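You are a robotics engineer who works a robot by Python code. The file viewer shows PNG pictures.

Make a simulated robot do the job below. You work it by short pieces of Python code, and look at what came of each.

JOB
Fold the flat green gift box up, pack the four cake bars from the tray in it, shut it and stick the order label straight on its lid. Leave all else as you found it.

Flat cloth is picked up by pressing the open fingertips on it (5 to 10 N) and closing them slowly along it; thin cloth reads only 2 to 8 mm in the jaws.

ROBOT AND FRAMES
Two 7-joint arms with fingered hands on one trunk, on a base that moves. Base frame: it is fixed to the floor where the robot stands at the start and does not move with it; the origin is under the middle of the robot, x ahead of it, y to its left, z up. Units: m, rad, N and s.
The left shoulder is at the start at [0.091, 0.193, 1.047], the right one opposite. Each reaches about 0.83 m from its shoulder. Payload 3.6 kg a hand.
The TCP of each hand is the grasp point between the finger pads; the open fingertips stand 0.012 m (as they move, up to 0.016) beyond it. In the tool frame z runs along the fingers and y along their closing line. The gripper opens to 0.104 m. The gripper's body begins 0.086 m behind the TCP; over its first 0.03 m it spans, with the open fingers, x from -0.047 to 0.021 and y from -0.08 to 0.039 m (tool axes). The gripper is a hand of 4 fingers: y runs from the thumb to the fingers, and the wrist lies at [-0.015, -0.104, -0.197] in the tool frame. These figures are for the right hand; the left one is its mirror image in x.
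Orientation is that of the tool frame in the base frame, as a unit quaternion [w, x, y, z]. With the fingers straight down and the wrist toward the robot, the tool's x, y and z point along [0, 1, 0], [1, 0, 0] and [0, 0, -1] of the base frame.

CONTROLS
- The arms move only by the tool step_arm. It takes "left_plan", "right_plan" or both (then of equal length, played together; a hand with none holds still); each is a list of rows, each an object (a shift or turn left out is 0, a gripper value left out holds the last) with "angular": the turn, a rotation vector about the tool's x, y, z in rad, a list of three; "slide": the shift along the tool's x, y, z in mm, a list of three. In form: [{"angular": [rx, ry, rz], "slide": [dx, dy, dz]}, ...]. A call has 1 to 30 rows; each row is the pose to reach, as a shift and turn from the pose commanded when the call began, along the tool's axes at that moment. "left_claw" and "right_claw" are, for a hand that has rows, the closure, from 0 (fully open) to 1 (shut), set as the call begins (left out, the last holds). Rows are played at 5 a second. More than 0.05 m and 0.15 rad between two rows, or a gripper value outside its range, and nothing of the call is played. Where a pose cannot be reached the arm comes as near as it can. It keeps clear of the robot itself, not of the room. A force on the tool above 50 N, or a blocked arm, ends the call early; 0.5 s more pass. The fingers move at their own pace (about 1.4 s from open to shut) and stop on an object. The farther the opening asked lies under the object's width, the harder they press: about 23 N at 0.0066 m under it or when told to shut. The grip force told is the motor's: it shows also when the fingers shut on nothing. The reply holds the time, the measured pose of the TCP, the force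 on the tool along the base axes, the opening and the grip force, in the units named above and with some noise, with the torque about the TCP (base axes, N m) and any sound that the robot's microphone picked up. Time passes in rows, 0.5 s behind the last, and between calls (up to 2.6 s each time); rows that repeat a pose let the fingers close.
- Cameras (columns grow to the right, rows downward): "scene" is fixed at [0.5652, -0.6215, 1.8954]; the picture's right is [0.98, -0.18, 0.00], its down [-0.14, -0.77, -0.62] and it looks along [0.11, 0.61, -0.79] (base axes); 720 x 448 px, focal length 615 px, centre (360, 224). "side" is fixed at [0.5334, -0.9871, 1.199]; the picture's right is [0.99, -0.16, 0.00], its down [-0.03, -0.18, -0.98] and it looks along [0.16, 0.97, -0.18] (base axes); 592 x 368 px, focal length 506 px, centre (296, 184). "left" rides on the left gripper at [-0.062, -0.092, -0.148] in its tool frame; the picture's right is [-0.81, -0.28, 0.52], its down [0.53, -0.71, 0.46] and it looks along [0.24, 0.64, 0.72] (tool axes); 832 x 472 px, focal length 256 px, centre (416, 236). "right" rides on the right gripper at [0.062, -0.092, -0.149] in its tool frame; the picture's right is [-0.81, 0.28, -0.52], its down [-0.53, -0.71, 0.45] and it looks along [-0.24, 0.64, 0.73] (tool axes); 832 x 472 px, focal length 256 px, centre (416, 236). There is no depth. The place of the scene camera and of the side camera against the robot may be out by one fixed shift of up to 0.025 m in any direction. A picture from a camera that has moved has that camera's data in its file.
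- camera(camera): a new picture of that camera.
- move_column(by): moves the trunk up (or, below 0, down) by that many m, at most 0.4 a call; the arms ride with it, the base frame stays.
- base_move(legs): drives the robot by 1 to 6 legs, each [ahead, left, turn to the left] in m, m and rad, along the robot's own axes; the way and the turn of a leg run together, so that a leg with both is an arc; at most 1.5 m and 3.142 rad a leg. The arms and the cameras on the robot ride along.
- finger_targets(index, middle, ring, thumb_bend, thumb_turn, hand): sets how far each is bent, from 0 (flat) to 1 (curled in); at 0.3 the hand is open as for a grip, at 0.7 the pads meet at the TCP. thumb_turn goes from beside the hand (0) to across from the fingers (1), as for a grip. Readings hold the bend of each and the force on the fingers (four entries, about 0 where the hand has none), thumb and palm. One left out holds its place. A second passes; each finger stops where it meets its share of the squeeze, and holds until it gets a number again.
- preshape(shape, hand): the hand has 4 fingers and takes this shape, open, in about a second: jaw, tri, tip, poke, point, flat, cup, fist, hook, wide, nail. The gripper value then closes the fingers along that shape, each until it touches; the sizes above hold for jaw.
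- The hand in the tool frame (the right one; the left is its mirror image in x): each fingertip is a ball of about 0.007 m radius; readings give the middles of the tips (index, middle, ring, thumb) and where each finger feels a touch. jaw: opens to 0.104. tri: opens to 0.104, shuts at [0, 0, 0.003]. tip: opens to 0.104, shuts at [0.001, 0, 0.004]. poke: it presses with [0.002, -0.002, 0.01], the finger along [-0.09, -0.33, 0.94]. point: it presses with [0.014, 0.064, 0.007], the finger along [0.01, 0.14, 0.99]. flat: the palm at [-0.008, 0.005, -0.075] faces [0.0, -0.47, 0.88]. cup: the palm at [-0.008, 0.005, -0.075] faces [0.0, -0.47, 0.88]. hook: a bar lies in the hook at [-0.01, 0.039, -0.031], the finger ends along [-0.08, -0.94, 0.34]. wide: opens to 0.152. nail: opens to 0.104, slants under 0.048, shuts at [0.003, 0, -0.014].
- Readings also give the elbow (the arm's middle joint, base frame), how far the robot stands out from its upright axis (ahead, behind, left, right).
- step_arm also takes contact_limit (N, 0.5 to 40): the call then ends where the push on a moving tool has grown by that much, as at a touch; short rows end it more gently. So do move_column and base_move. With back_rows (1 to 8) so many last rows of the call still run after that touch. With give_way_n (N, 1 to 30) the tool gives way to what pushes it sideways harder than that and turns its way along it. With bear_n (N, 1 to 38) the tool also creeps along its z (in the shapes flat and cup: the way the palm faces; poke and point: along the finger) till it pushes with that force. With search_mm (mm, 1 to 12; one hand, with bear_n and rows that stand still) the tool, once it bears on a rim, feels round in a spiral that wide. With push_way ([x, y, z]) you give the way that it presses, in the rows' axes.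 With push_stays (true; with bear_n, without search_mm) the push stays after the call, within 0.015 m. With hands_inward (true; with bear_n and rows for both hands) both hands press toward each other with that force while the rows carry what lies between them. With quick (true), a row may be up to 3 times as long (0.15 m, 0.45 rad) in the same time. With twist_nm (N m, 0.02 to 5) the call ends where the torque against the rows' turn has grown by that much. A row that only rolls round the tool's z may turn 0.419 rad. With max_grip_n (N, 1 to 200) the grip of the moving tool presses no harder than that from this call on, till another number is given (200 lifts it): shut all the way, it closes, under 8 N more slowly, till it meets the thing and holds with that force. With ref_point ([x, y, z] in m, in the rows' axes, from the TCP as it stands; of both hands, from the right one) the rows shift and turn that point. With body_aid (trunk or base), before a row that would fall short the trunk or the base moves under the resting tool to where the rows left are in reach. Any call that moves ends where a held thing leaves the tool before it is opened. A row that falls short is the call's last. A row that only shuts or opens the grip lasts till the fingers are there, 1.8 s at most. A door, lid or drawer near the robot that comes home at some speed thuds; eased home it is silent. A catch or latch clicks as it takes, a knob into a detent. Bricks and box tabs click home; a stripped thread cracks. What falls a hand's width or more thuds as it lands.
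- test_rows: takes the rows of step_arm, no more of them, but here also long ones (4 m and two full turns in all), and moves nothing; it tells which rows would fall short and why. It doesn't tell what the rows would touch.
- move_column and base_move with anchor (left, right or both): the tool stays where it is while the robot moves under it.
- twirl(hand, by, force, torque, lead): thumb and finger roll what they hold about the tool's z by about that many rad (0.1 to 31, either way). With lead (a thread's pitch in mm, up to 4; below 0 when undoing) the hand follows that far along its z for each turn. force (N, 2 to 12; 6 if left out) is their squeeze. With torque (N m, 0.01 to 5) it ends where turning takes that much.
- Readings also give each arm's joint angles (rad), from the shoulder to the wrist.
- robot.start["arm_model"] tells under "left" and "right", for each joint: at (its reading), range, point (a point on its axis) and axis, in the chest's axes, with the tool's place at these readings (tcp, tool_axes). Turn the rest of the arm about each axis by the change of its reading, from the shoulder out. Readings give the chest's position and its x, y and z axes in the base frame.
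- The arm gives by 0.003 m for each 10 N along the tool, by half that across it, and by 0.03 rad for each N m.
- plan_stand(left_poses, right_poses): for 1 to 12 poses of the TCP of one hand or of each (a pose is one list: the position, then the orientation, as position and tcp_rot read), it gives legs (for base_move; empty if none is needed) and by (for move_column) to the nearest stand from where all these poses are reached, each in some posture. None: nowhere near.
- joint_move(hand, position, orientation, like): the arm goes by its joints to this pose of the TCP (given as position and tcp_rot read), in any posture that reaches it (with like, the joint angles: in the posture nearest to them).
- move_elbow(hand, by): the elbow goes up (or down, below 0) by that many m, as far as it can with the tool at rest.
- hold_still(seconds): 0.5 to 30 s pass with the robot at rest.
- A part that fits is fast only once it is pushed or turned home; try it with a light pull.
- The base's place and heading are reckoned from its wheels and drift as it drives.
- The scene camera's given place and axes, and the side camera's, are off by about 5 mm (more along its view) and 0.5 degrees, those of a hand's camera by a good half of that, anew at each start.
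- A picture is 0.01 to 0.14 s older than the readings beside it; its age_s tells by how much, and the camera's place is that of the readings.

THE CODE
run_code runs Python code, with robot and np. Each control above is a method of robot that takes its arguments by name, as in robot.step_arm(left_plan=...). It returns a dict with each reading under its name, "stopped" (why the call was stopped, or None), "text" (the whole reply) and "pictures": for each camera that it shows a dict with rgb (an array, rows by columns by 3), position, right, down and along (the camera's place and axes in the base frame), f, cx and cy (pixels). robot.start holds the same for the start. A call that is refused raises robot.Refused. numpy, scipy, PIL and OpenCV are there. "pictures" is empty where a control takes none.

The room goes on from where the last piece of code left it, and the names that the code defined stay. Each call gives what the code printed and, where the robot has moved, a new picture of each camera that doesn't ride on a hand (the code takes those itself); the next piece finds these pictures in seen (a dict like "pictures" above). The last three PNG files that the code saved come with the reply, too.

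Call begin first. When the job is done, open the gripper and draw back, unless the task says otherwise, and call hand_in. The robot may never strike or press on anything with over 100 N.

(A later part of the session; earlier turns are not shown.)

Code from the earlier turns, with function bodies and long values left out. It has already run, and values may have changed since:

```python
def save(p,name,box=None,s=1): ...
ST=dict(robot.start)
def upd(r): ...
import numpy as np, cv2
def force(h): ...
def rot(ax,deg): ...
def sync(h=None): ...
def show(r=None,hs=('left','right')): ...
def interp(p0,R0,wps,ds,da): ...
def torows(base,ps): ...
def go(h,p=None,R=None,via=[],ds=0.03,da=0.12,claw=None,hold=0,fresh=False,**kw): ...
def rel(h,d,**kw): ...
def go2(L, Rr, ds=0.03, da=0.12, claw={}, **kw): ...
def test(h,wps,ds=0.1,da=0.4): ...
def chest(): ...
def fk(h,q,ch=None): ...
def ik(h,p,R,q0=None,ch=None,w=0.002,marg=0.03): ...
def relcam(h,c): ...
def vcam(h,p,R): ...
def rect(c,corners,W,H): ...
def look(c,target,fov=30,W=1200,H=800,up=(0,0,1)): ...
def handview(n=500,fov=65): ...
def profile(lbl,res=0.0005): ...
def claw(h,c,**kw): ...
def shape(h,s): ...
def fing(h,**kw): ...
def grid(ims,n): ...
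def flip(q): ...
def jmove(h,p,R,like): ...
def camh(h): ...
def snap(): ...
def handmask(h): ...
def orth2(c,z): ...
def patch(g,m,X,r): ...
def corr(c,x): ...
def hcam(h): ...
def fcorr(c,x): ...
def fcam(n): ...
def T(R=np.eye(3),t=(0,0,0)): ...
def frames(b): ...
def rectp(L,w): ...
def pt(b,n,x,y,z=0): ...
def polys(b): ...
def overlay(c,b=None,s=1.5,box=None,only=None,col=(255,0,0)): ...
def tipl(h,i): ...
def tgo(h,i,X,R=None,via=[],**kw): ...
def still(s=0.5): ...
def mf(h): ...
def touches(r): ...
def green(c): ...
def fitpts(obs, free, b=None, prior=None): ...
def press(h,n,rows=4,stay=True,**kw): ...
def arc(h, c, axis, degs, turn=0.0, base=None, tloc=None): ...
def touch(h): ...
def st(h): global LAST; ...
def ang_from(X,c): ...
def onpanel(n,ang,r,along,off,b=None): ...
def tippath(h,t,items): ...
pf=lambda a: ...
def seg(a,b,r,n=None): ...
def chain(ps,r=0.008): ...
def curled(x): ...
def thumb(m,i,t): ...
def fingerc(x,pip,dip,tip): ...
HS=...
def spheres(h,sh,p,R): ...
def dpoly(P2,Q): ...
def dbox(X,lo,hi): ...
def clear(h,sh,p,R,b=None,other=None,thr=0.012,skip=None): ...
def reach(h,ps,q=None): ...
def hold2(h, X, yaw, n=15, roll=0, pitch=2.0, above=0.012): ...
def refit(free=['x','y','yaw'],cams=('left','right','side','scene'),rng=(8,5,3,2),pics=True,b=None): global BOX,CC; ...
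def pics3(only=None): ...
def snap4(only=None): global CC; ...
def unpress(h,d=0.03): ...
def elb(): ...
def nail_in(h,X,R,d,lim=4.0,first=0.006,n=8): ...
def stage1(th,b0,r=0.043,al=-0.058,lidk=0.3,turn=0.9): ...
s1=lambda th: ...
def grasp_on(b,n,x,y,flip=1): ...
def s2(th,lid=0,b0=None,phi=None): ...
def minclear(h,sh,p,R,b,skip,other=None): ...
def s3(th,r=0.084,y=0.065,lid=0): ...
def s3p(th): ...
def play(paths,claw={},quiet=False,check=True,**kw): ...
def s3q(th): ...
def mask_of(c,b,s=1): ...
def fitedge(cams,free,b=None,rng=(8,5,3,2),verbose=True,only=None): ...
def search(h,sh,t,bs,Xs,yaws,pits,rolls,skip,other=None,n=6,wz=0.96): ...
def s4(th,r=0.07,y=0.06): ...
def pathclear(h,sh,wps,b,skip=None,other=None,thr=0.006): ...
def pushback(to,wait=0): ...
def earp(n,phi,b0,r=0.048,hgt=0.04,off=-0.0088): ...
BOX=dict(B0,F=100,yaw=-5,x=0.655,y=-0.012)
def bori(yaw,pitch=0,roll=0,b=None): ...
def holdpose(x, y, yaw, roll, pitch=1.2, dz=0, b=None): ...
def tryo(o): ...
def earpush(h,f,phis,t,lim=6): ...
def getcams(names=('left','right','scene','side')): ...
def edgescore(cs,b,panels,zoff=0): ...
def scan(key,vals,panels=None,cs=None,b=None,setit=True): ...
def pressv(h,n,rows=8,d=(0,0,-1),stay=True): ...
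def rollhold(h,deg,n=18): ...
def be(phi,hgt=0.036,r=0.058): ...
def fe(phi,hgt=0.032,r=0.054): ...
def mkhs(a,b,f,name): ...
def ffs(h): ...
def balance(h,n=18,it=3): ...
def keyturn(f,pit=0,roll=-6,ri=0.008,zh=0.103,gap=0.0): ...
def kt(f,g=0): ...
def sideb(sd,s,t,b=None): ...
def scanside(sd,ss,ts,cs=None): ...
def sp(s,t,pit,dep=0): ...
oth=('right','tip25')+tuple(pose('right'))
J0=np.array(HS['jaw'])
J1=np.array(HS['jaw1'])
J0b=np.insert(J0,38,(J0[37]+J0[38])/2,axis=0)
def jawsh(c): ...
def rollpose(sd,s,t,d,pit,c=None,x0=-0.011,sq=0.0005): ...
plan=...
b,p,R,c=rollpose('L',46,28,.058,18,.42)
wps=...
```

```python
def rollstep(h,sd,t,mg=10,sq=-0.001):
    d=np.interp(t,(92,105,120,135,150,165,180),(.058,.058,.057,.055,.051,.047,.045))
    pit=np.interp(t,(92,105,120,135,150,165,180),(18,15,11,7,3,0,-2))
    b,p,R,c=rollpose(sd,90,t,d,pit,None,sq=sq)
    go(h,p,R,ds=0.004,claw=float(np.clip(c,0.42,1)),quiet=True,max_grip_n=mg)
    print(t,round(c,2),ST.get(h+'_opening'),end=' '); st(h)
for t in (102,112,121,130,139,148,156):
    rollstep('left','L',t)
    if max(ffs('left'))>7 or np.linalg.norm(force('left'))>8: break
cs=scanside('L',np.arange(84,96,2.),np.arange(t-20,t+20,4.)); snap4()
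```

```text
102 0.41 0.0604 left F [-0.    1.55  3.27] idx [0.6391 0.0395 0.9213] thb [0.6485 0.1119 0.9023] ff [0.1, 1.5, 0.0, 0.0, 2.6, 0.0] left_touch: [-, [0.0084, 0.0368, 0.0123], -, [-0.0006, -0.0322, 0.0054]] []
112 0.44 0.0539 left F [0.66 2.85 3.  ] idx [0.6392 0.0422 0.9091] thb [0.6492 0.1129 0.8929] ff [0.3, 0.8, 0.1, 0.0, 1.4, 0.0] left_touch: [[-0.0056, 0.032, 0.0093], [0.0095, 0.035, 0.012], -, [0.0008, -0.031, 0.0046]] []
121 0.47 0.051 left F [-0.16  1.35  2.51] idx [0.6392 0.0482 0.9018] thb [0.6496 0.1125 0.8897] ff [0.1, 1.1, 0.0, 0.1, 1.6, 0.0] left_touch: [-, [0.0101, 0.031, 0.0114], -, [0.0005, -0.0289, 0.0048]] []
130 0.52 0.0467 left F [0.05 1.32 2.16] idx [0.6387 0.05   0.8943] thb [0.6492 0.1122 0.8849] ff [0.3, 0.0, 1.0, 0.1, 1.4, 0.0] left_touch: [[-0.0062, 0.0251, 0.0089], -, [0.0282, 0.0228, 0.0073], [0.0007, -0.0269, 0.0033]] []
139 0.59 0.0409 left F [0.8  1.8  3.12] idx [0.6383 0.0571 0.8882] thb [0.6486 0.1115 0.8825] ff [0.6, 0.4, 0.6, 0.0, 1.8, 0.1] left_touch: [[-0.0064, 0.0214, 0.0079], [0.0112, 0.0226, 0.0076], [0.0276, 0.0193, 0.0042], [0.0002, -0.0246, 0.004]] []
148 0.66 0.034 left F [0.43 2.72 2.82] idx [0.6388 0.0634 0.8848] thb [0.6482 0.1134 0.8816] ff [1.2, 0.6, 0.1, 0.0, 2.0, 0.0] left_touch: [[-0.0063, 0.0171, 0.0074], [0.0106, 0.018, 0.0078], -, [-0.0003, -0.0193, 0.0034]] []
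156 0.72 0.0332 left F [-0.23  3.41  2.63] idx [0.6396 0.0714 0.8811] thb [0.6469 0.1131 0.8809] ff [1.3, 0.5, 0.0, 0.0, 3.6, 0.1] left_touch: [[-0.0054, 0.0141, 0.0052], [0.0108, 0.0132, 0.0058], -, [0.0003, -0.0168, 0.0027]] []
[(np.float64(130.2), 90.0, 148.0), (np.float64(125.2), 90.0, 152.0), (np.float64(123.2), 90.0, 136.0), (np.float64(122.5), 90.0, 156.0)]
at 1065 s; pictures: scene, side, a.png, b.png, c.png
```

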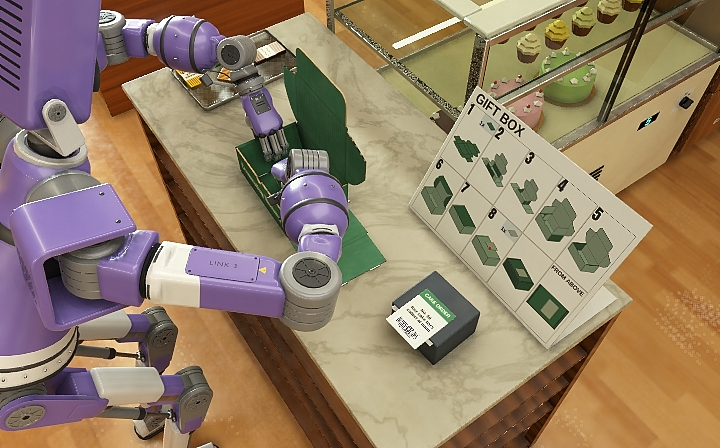

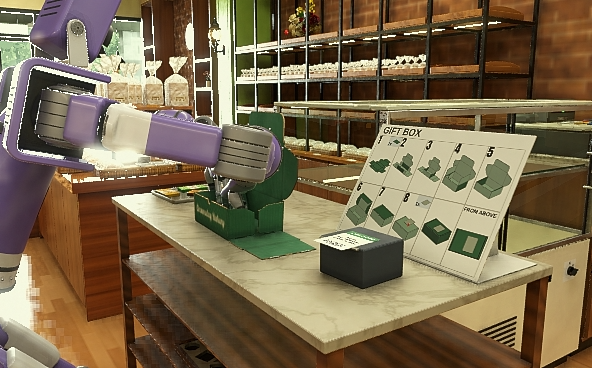

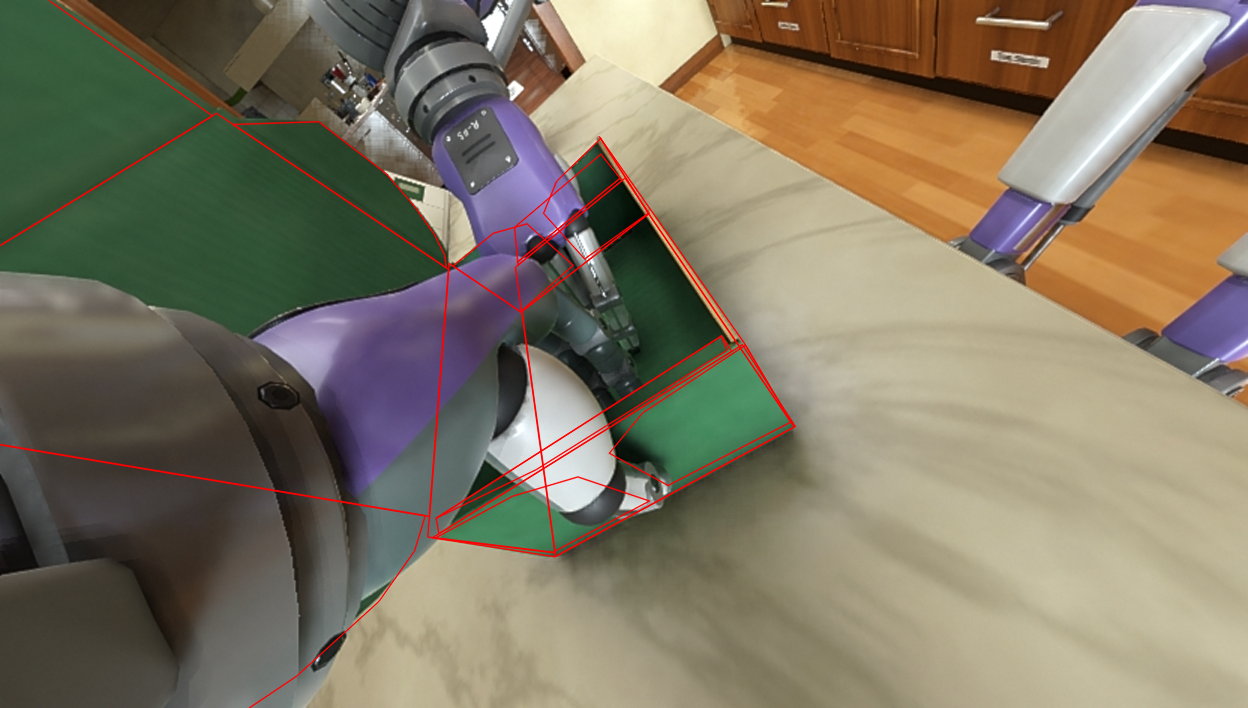

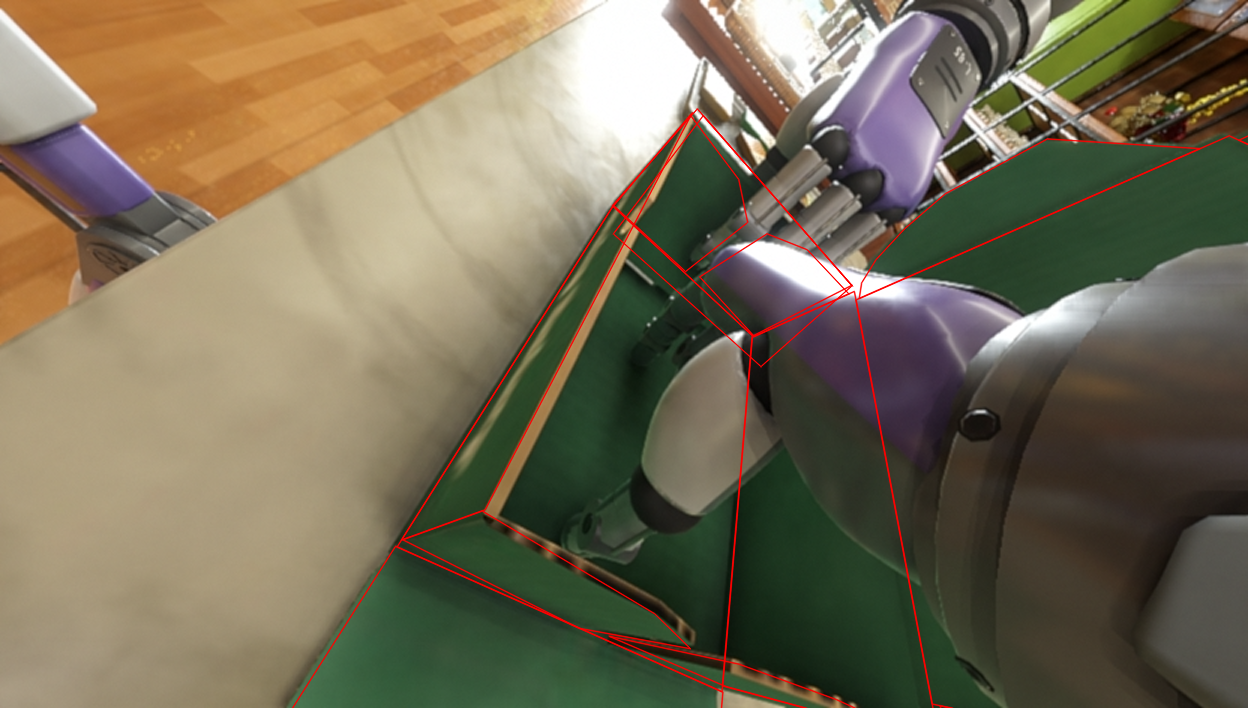

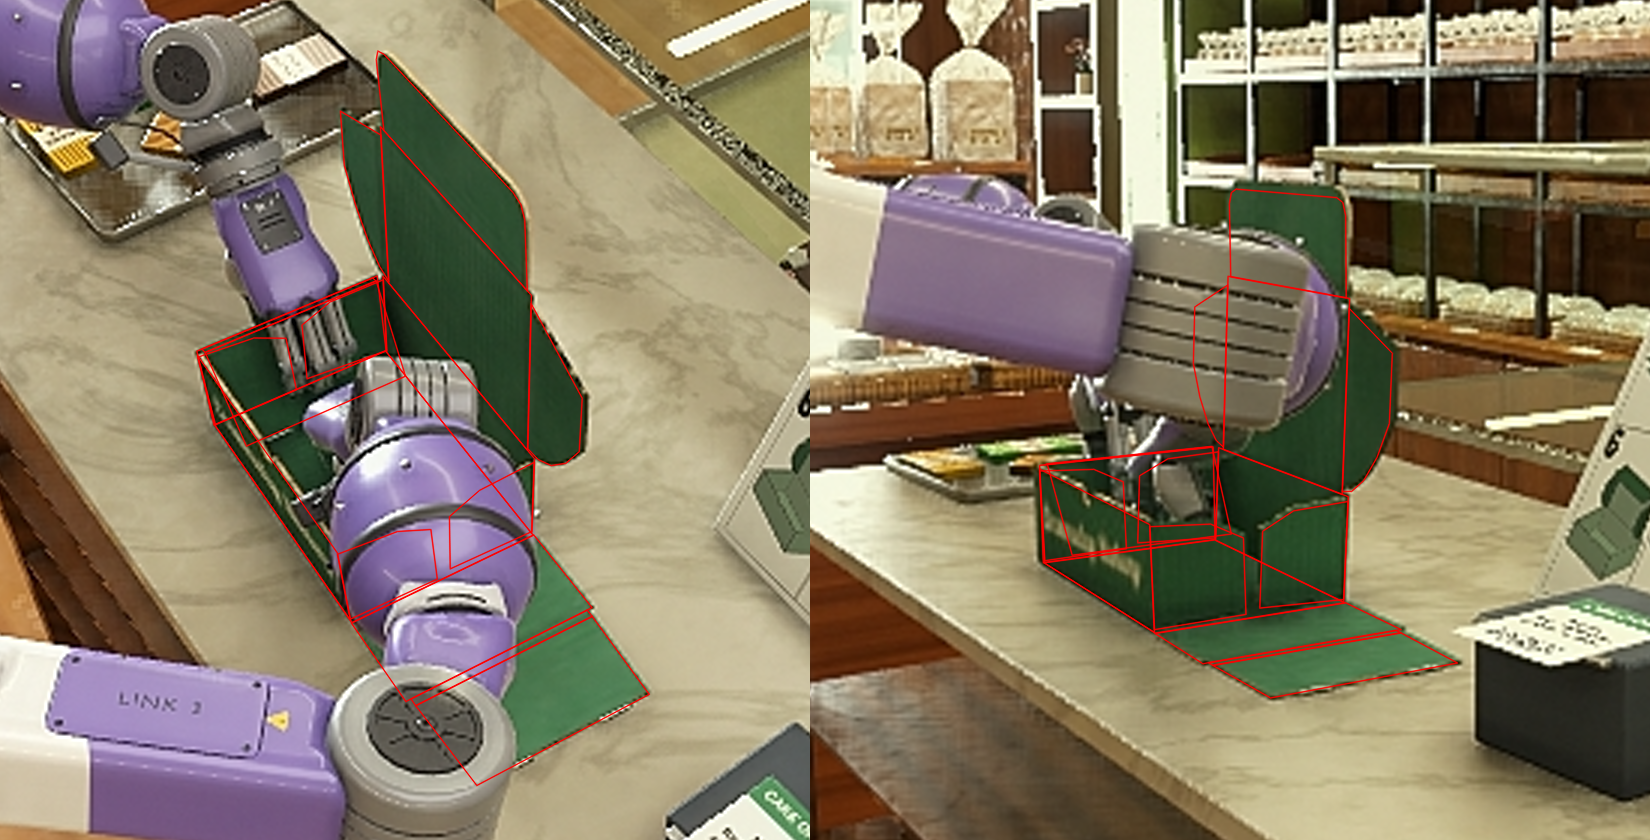

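```python
for t in (164,171,178):
    rollstep('left','L',t,mg=14)
    print([k for k in ST if 'sound' in k or 'heard' in k], ST.get('sounds'))
    if np.linalg.norm(force('left'))>10: break
```

```text
164 0.78 0.0273 left F [-0.06  3.7   0.3 ] idx [0.6416 0.0788 0.8803] thb [0.6488 0.1126 0.8803] ff [3.9, 1.6, 0.0, 0.1, 9.2, 0.0] left_touch: [[-0.0061, 0.0104, 0.0045], [0.0107, 0.0104, 0.0052], -, [0.0004, -0.0134, 0.002]] []
[] None
171 0.84 0.0213 left F [ 0.74 -0.73  2.68] idx [0.6399 0.0779 0.8774] thb [0.6484 0.1107 0.8796] ff [8.2, 4.1, 0.2, 0.0, 11.1, 0.0] left_touch: [[-0.0049, 0.0115, 0.0056], [0.0112, 0.0104, 0.0041], -, [0.0002, -0.0114, 0.0018]] []
[] None
178 0.89 0.0207 left F [ 0.19 -3.33  4.11] idx [0.6391 0.0791 0.8781] thb [0.6476 0.1118 0.8807] ff [9.1, 4.8, 0.2, 0.0, 10.3, 0.1] left_touch: [[-0.0055, 0.0126, 0.0052], [0.0112, 0.0113, 0.0048], -, [-0.0003, -0.0114, 0.0028]] []
[] None
at 1068 s; pictures: scene, side
```

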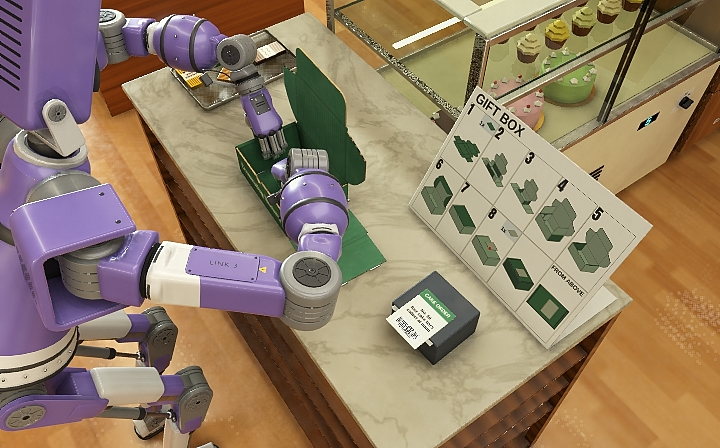

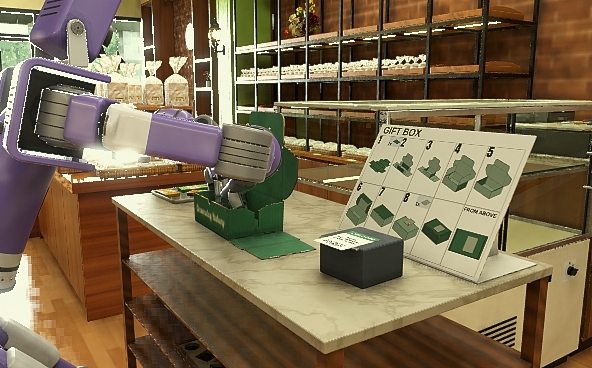

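```python
print(list(ST.keys()))
cs=getcams()
look(cs['right'],pt(BOX,'bot',-0.02,0.095,0.02),35).save('a.png') if hasattr(look(cs['right'],pt(BOX,'bot',-0.02,0.095,0.02),35),'save') else print(type(look(cs['right'],pt(BOX,'bot',-0.02,0.095,0.02),35)))
look(cs['left'],pt(BOX,'bot',-0.05,0.1,0.07),40).save('b.png')
look(cs['scene'],pt(BOX,'bot',-0.0,0.09,0.04),10).save('c.png')
```

```text
['stopped', 'text', 'time', 'left_position', 'left_tcp_rot', 'left_wrist_force', 'left_ft_torque', 'left_opening', 'left_gripper_force', 'left_shape', 'left_bend', 'left_finger forces', 'left_fingertips', 'left_joint angles', 'left_elbow', 'right_position', 'right_tcp_rot', 'right_wrist_force', 'right_ft_torque', 'right_opening', 'right_gripper_force', 'right_shape', 'right_bend', 'right_finger forces', 'right_fingertips', 'right_joint angles', 'right_elbow', 'trunk travel left (down, up)', 'robot x, y, heading', 'stands out', 'chest position', 'chest axes', 'pictures', 'arm_model', 'taken', "right joints allow a turn about the tool's z of", "left joints allow a turn about the tool's z of", 'left_mean force', 'right_mean force', 'left hand out of reach, approached as far as the arm can', 'right hand out of reach, approached as far as the arm can', 'left_touch', 'stopped in row 15 (left hand)', 'stopped in row 15 (right hand)', 'stopped in row 9 (left hand)', 'right_touch', 'stopped in row 9 (right hand)', 'left_still pressing with', 'right_still pressing with', 'stopped in row 3 (right hand)']
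<class 'dict'>
Traceback (most recent call last):
  File "code125", line 5, in <module>
    look(cs['left'],pt(BOX,'bot',-0.05,0.1,0.07),40).save('b.png')
    ^^^^^^^^^^^^^^^^^^^^^^^^^^^^^^^^^^^^^^^^^^^^^^^^^^^^^
AttributeError: 'dict' object has no attribute 'save'
at 1068 s; pictures: none, as the robot has not moved
```

```python
save(look(cs['right'],pt(BOX,'bot',-0.03,0.095,0.03),35),'a.png')
save(look(cs['left'],pt(BOX,'bot',-0.05,0.1,0.07),40),'b.png')
save(look(cs['scene'],pt(BOX,'bot',-0.0,0.09,0.04),10),'c.png')
print(ST['text'])
```

```text
time: 0.0
left_position: [0.4769, 0.3321, 1.0752]
left_tcp_rot: [0.0, 0.707, 0.707, 0.0]
left_wrist_force: [-0.6, -0.3, -0.2]
left_ft_torque: [0.02, -0.01, 0.01]
left_opening: 0.1036
left_gripper_force: 0.1
left_shape: jaw
left_bend: [0.3, 0.3, 0.3, 0.3, 0.97]
left_finger forces: [0.0, 0.0, 0.1, 0.0, 0.0, 0.0]
left_fingertips: [[-0.0061, 0.0577, 0.0029], [0.0111, 0.0592, 0.0041], [0.0272, 0.0599, 0.0003], [-0.0003, -0.0584, 0.0022]]
left_joint angles: [1.951, 1.077, -0.398, 1.918, 1.307, -2.011, 0.55]
left_elbow: [0.25, 0.4633, 1.0347]
right_position: [0.4752, -0.1062, 1.0345]
right_tcp_rot: [0.001, 0.707, 0.707, 0.001]
right_wrist_force: [0.0, -0.4, -0.1]
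right_ft_torque: [-0.02, 0.02, -0.04]
right_opening: 0.1038
right_gripper_force: 0.1
right_shape: jaw
right_bend: [0.3, 0.3, 0.3, 0.3, 0.97]
right_finger forces: [0.1, 0.0, 0.0, 0.0, 0.0, 0.0]
right_fingertips: [[0.0059, 0.0583, 0.0034], [-0.0113, 0.0583, 0.0037], [-0.0276, 0.0587, 0.0002], [0.0002, -0.059, 0.0018]]
right_joint angles: [2.225, 0.653, -0.925, 2.126, -1.88, 2.007, -1.895]
right_elbow: [0.3514, -0.3651, 1.0765]
trunk travel left (down, up): [-0.275, 0.261]
robot x, y, heading: [-0.0032, 0.0021, -0.003]
stands out: [0.553, 0.288, 0.539, 0.438]
chest position: [0.075, 0.0005, 1.059]
chest axes: [[0.8142, 0.0, -0.5806], [0.0, 1.0, 0.0], [0.5806, 0.0, 0.8142]]
at 1068 s; pictures: a.png, b.png, c.png
```

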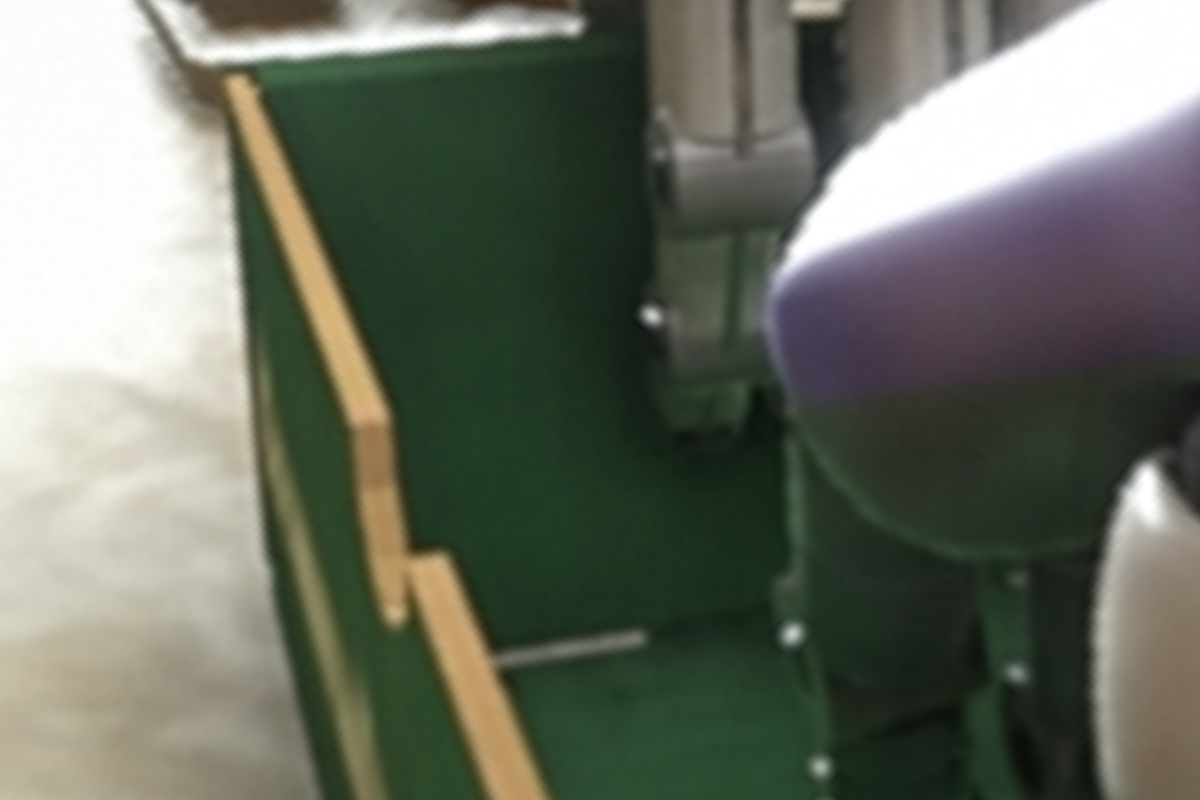

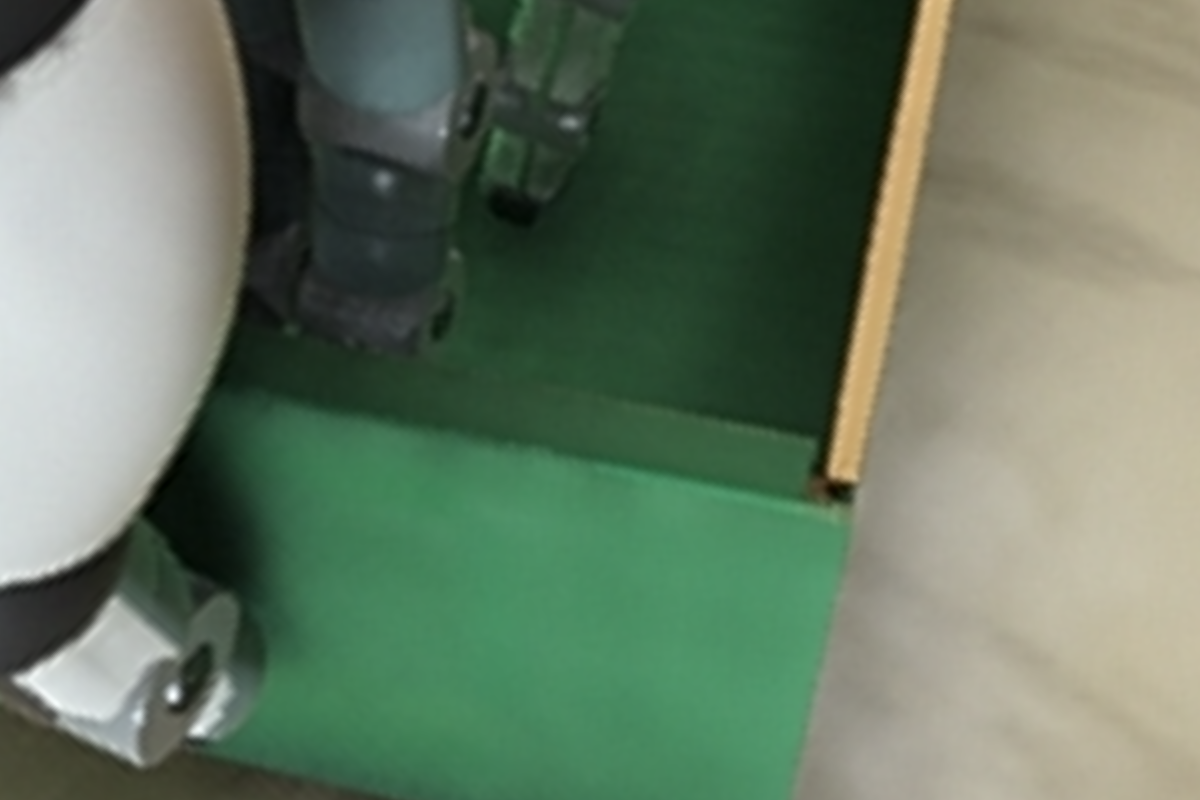

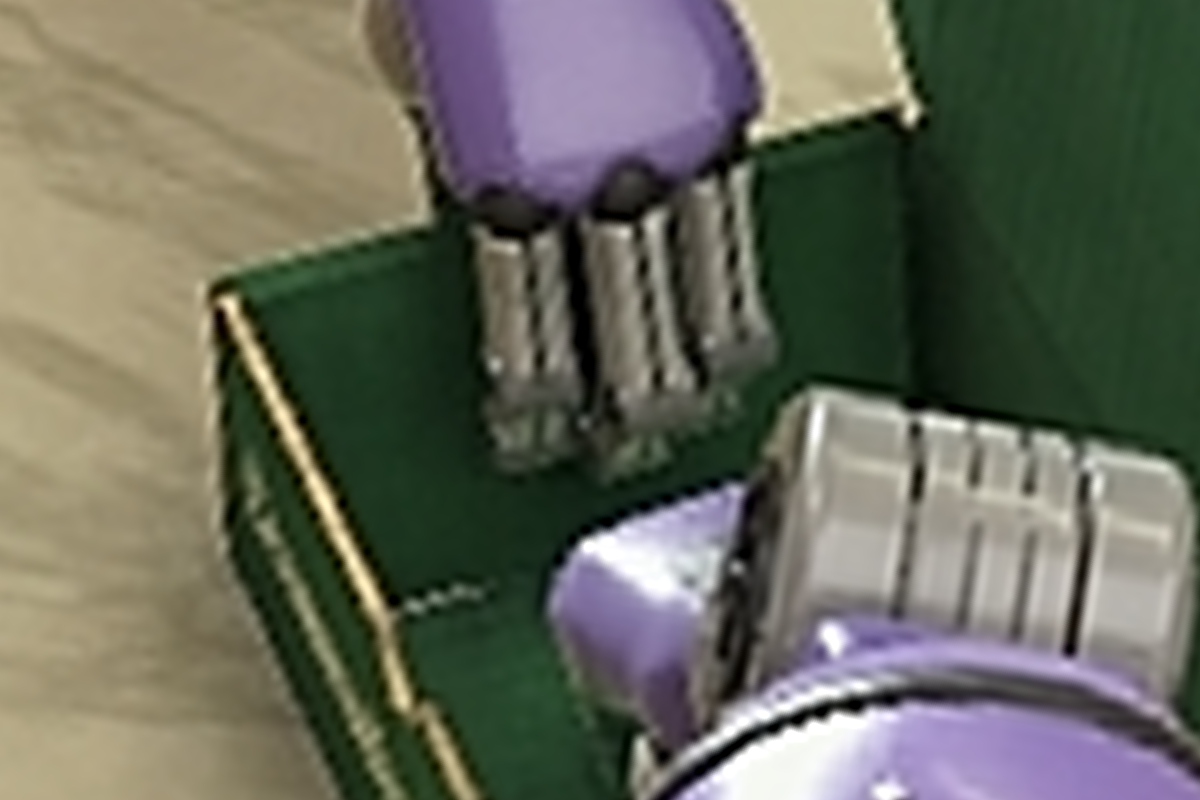

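```python
_upd0=upd
SOUNDS=[]
def upd(r):
    global LAST
    LAST=r
    for ln in r.get('text','').split('\n'):
        if any(w in ln.lower() for w in ('sound','click','thud','heard','crack','micro')):
            print('  ♪',ln); SOUNDS.append((r.get('time'),ln))
    return _upd0(r)
def pinchpose(sd,L,hz,pit,x0=-0.011,ty=0.1205):
    sg=1 if sd=='L' else -1
    R=bori(-90*sg,pit)
    Th=pt(BOX,'bot',x0,sg*ty,hz)
    return Th-R@np.array([0,-L/2,0.003]),R
p,R=pinchpose('L',0.046,0.038,-3)
go('left',p,R,claw=0.70,ds=0.003,quiet=True,hold=2); st('left')
p,R=pinchpose('L',0.046,0.021,-3)
go('left',p,R,ds=0.004,quiet=True,hold=1); st('left')
p,R=pinchpose('L',0.038,0.021,-2,ty=0.1195)
go('left',p,R,claw=0.8,ds=0.002,quiet=True,hold=2,max_grip_n=10); st('left')
```

```text
left F [-0.02  4.17  0.21] idx [0.6404 0.0707 0.8764] thb [0.6477 0.1124 0.8788] ff [0.7, 0.0, 0.2, 0.0, 4.7, 0.1] left_touch: [[-0.0058, 0.0141, 0.0061], -, -, [0.0004, -0.0168, 0.0029]] []
left F [0.17 0.53 1.47] idx [0.6374 0.0653 0.8608] thb [0.6462 0.1114 0.8633] ff [0.7, 0.1, 0.1, 0.0, 1.4, 0.1] left_touch: [[-0.0061, 0.0167, 0.0068], -, -, [-0.0001, -0.0189, 0.003]] []
left F [-0.3   2.03 -0.03] idx [0.6404 0.0738 0.8595] thb [0.6479 0.1123 0.8613] ff [3.6, 1.4, 0.3, 0.1, 8.1, 0.1] left_touch: [[-0.006, 0.0133, 0.0053], [0.0115, 0.0145, 0.0042], [0.027, 0.0128, 0.0019], [0.0002, -0.0158, 0.0028]] []
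at 1075 s; pictures: scene, side
```

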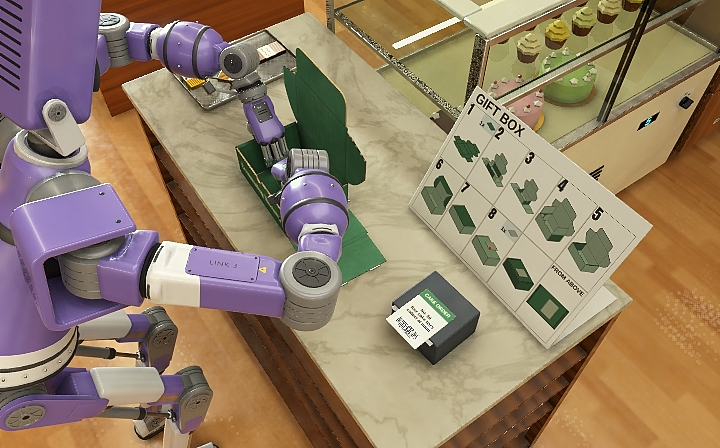

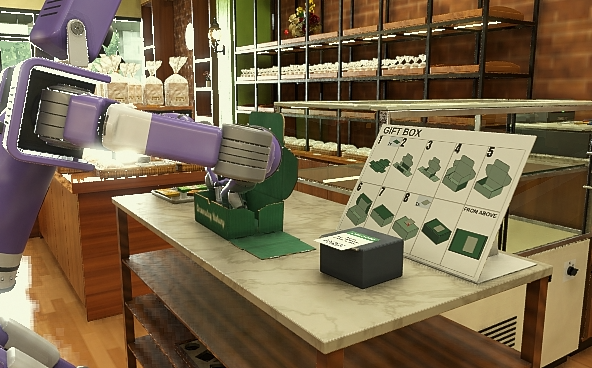

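```python
p,R=pinchpose('L',0.032,0.0225,4,ty=0.1195)
go('left',p,R,claw=1.0,ds=0.001,da=0.03,quiet=True,hold=3,max_grip_n=16); st('left'); print(ST['left_opening'],ST['left_gripper_force'])
print(LAST['text'][-600:])
```

```text
left F [-0.74  1.17 -0.93] idx [0.6394 0.0804 0.865 ] thb [0.6473 0.1125 0.864 ] ff [5.7, 3.5, 1.0, 0.0, 12.3, 0.1] left_touch: [[-0.0063, 0.0101, 0.0041], [0.0123, 0.0104, 0.0032], [0.0284, 0.0096, 0.0007], [0.0011, -0.0134, 0.0028]] []
0.0196 16.2
.0, 0.0, 0.1, 0.0, 7.2, 0.1]
right_fingertips: [[-0.0001, 0.048, 0.0038], [-0.0097, -0.0047, -0.0468], [-0.025, -0.008, -0.0564], [0.0, -0.0502, 0.0031]]
right_touch: [[0.0031, 0.054, 0.0098], -, -, [0.0046, -0.056, 0.0096]]
right_joint angles: [1.843, 0.768, -1.552, 1.873, 1.574, -0.848, -0.541]
right_elbow: [0.5698, -0.1157, 1.0841]
trunk travel left (down, up): [-0.377, 0.16]
robot x, y, heading: [0.1247, 0.1142, 0.424]
stands out: [0.559, 0.266, 0.479, 0.451]
chest position: [0.1771, 0.1352, 1.1535]
chest axes: [[0.7904, 0.3566, -0.4981], [-0.4113, 0.9115, -0.0001], [0.454, 0.205, 0.8671]]
at 1078 s; pictures: scene, side
```

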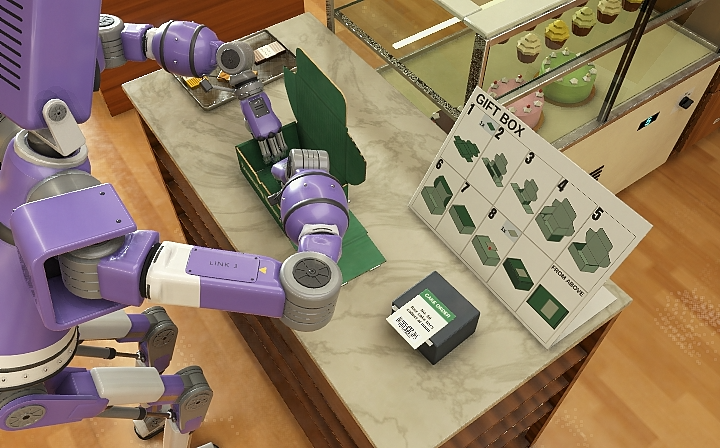

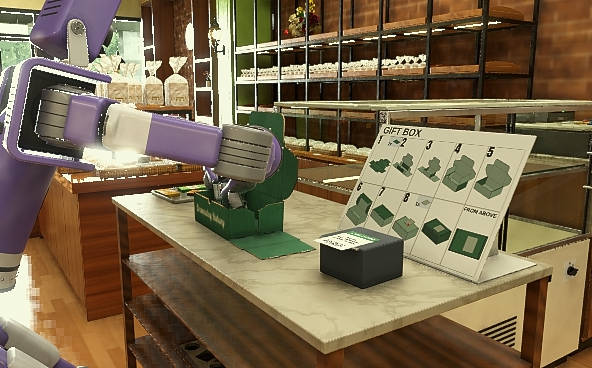

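```python
p,R=pinchpose('L',0.028,0.023,9,ty=0.1195)
go('left',p,R,claw=1.0,ds=0.001,da=0.03,quiet=True,hold=3,max_grip_n=200); st('left'); print(ST['left_opening'],ST['left_gripper_force']); st('right')
cs=getcams()
save(look(cs['right'],pt(BOX,'bot',-0.03,0.095,0.03),35),'a.png')
save(look(cs['left'],pt(BOX,'bot',-0.05,0.1,0.07),50),'b.png')
save(look(cs['scene'],pt(BOX,'bot',-0.0,0.09,0.04),10),'c.png')
```

```text
left F [ 0.47  4.72 -2.65] idx [0.6402 0.0879 0.868 ] thb [0.6475 0.111  0.8648] ff [6.9, 2.8, 0.9, 0.0, 15.8, 0.1] left_touch: [[-0.0055, 0.0054, 0.001], [0.0115, 0.0055, 0.0008], [0.0271, 0.006, -0.0011], [0.0002, -0.0078, 0.0026]] []
0.014 23.2
right F [-1.06 -3.55 19.48] idx [0.6378 0.0063 0.8498] thb [ 0.6323 -0.0929  0.8499] ff [12.3, 0.0, 0.0, 0.0, 6.7, 0.1] right_touch: [[0.0037, 0.0536, 0.0106], -, -, [0.0044, -0.0554, 0.0102]] []
at 1080 s; pictures: scene, side, a.png, b.png, c.png
```

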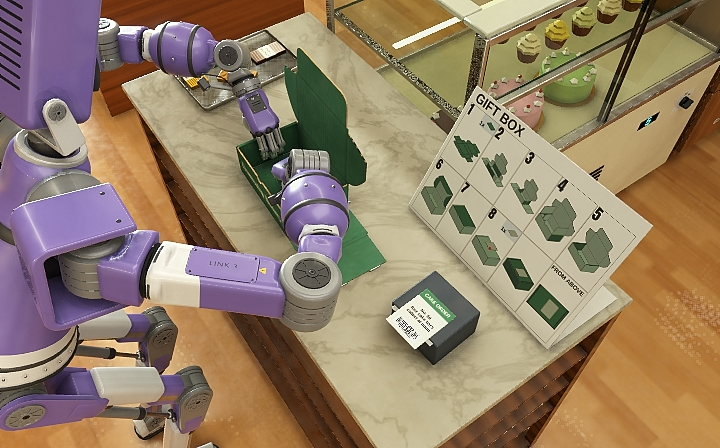

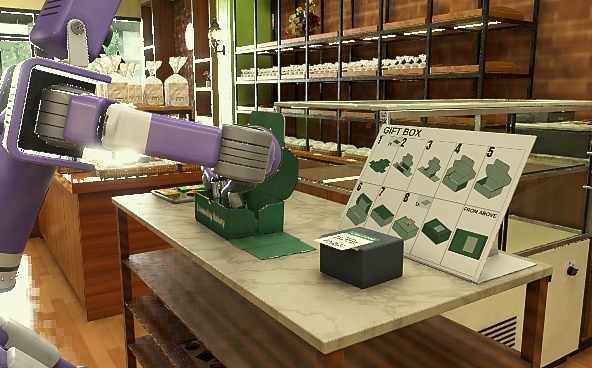

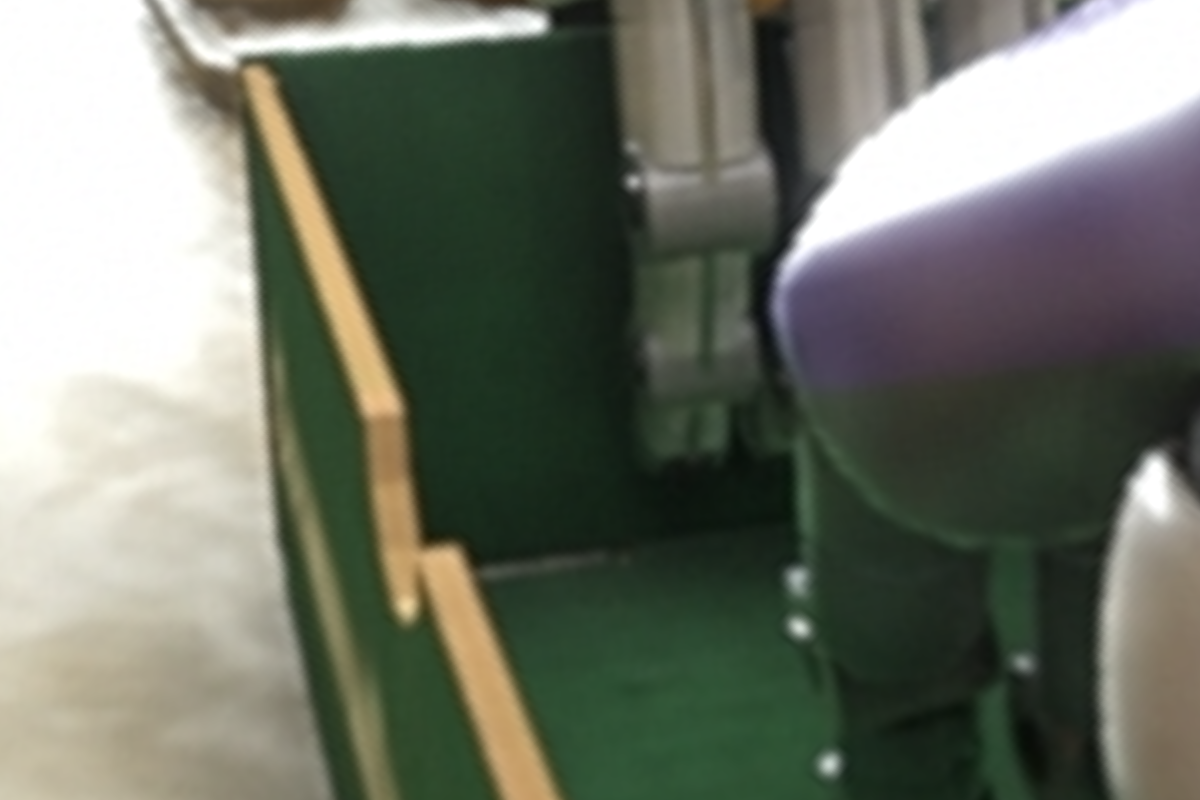

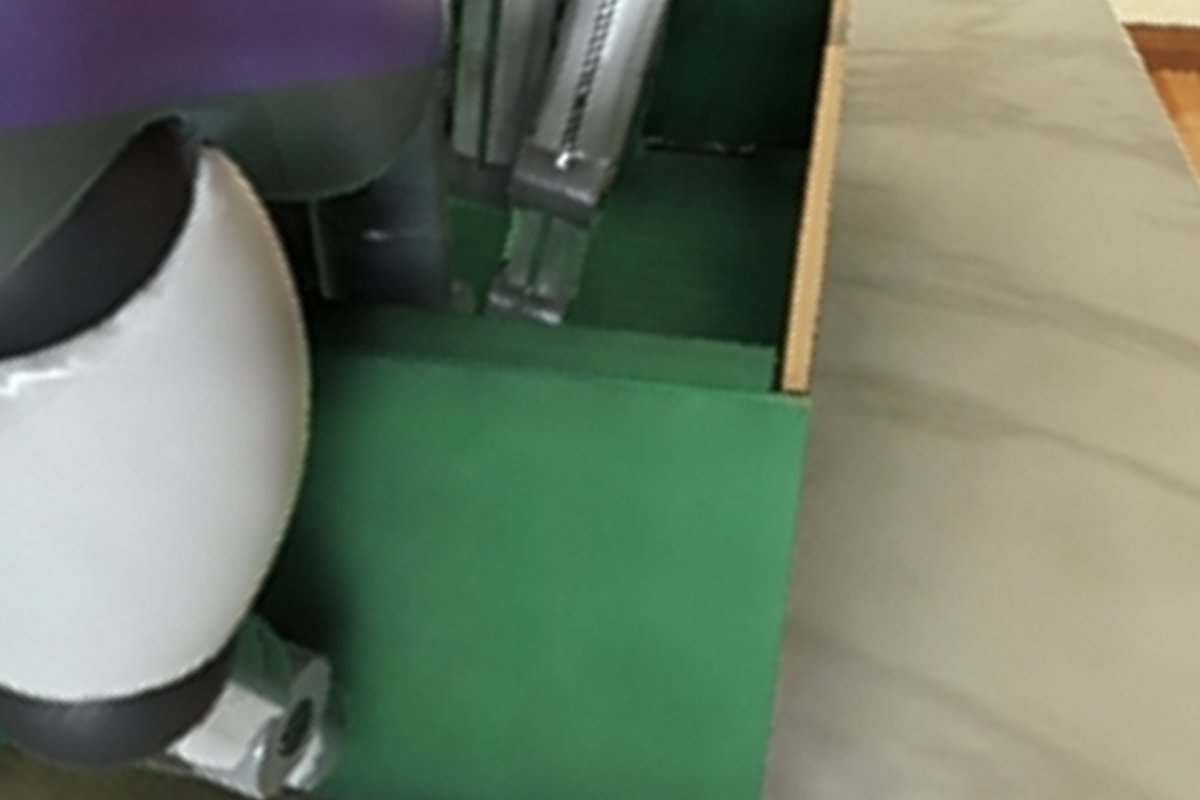

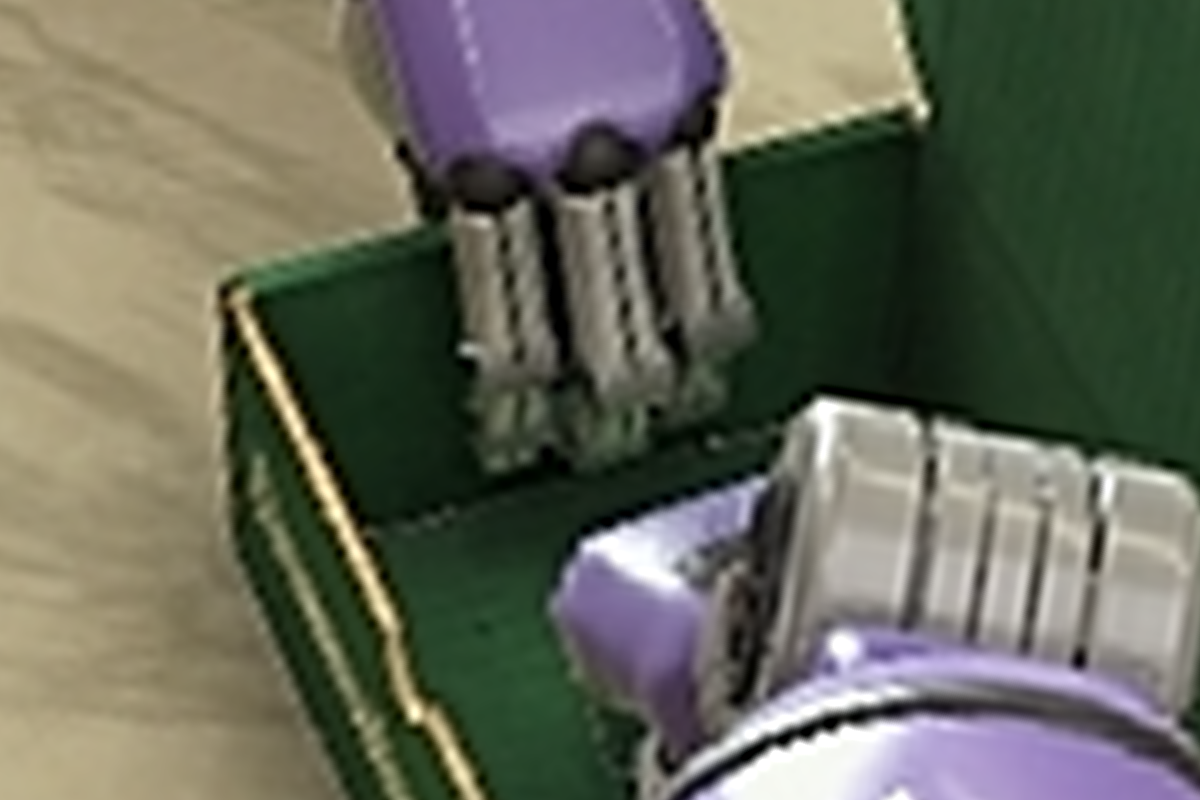

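```python
for pit,hz in ((4,0.0225),(-1,0.022),(-5,0.0215)):
    p,R=pinchpose('L',0.024,hz,pit,ty=0.1195)
    go('left',p,R,ds=0.001,da=0.03,quiet=True,hold=2); st('left'); print(ST['left_opening'],ST['left_gripper_force'])
    if SOUNDS: break
cs=getcams()
save(look(cs['right'],pt(BOX,'bot',-0.03,0.095,0.03),35),'a.png')
save(look(cs['left'],pt(BOX,'bot',-0.05,0.1,0.07),50),'b.png')
print(SOUNDS)
```

```text
♪ heard: click, click
left F [-0.05  3.69 -0.36] idx [0.6423 0.0919 0.8668] thb [0.6485 0.109  0.866 ] ff [7.7, 4.8, 1.8, 0.0, 17.9, 0.0] left_touch: [[-0.0047, 0.0025, 0.0022], [0.0115, 0.0034, 0.0015], [0.0267, 0.0024, -0.0005], [0.0, -0.0059, 0.003]] []
0.0072 23.4
[(1081.6, 'heard: click, click')]
at 1082 s; pictures: scene, side, a.png, b.png
```

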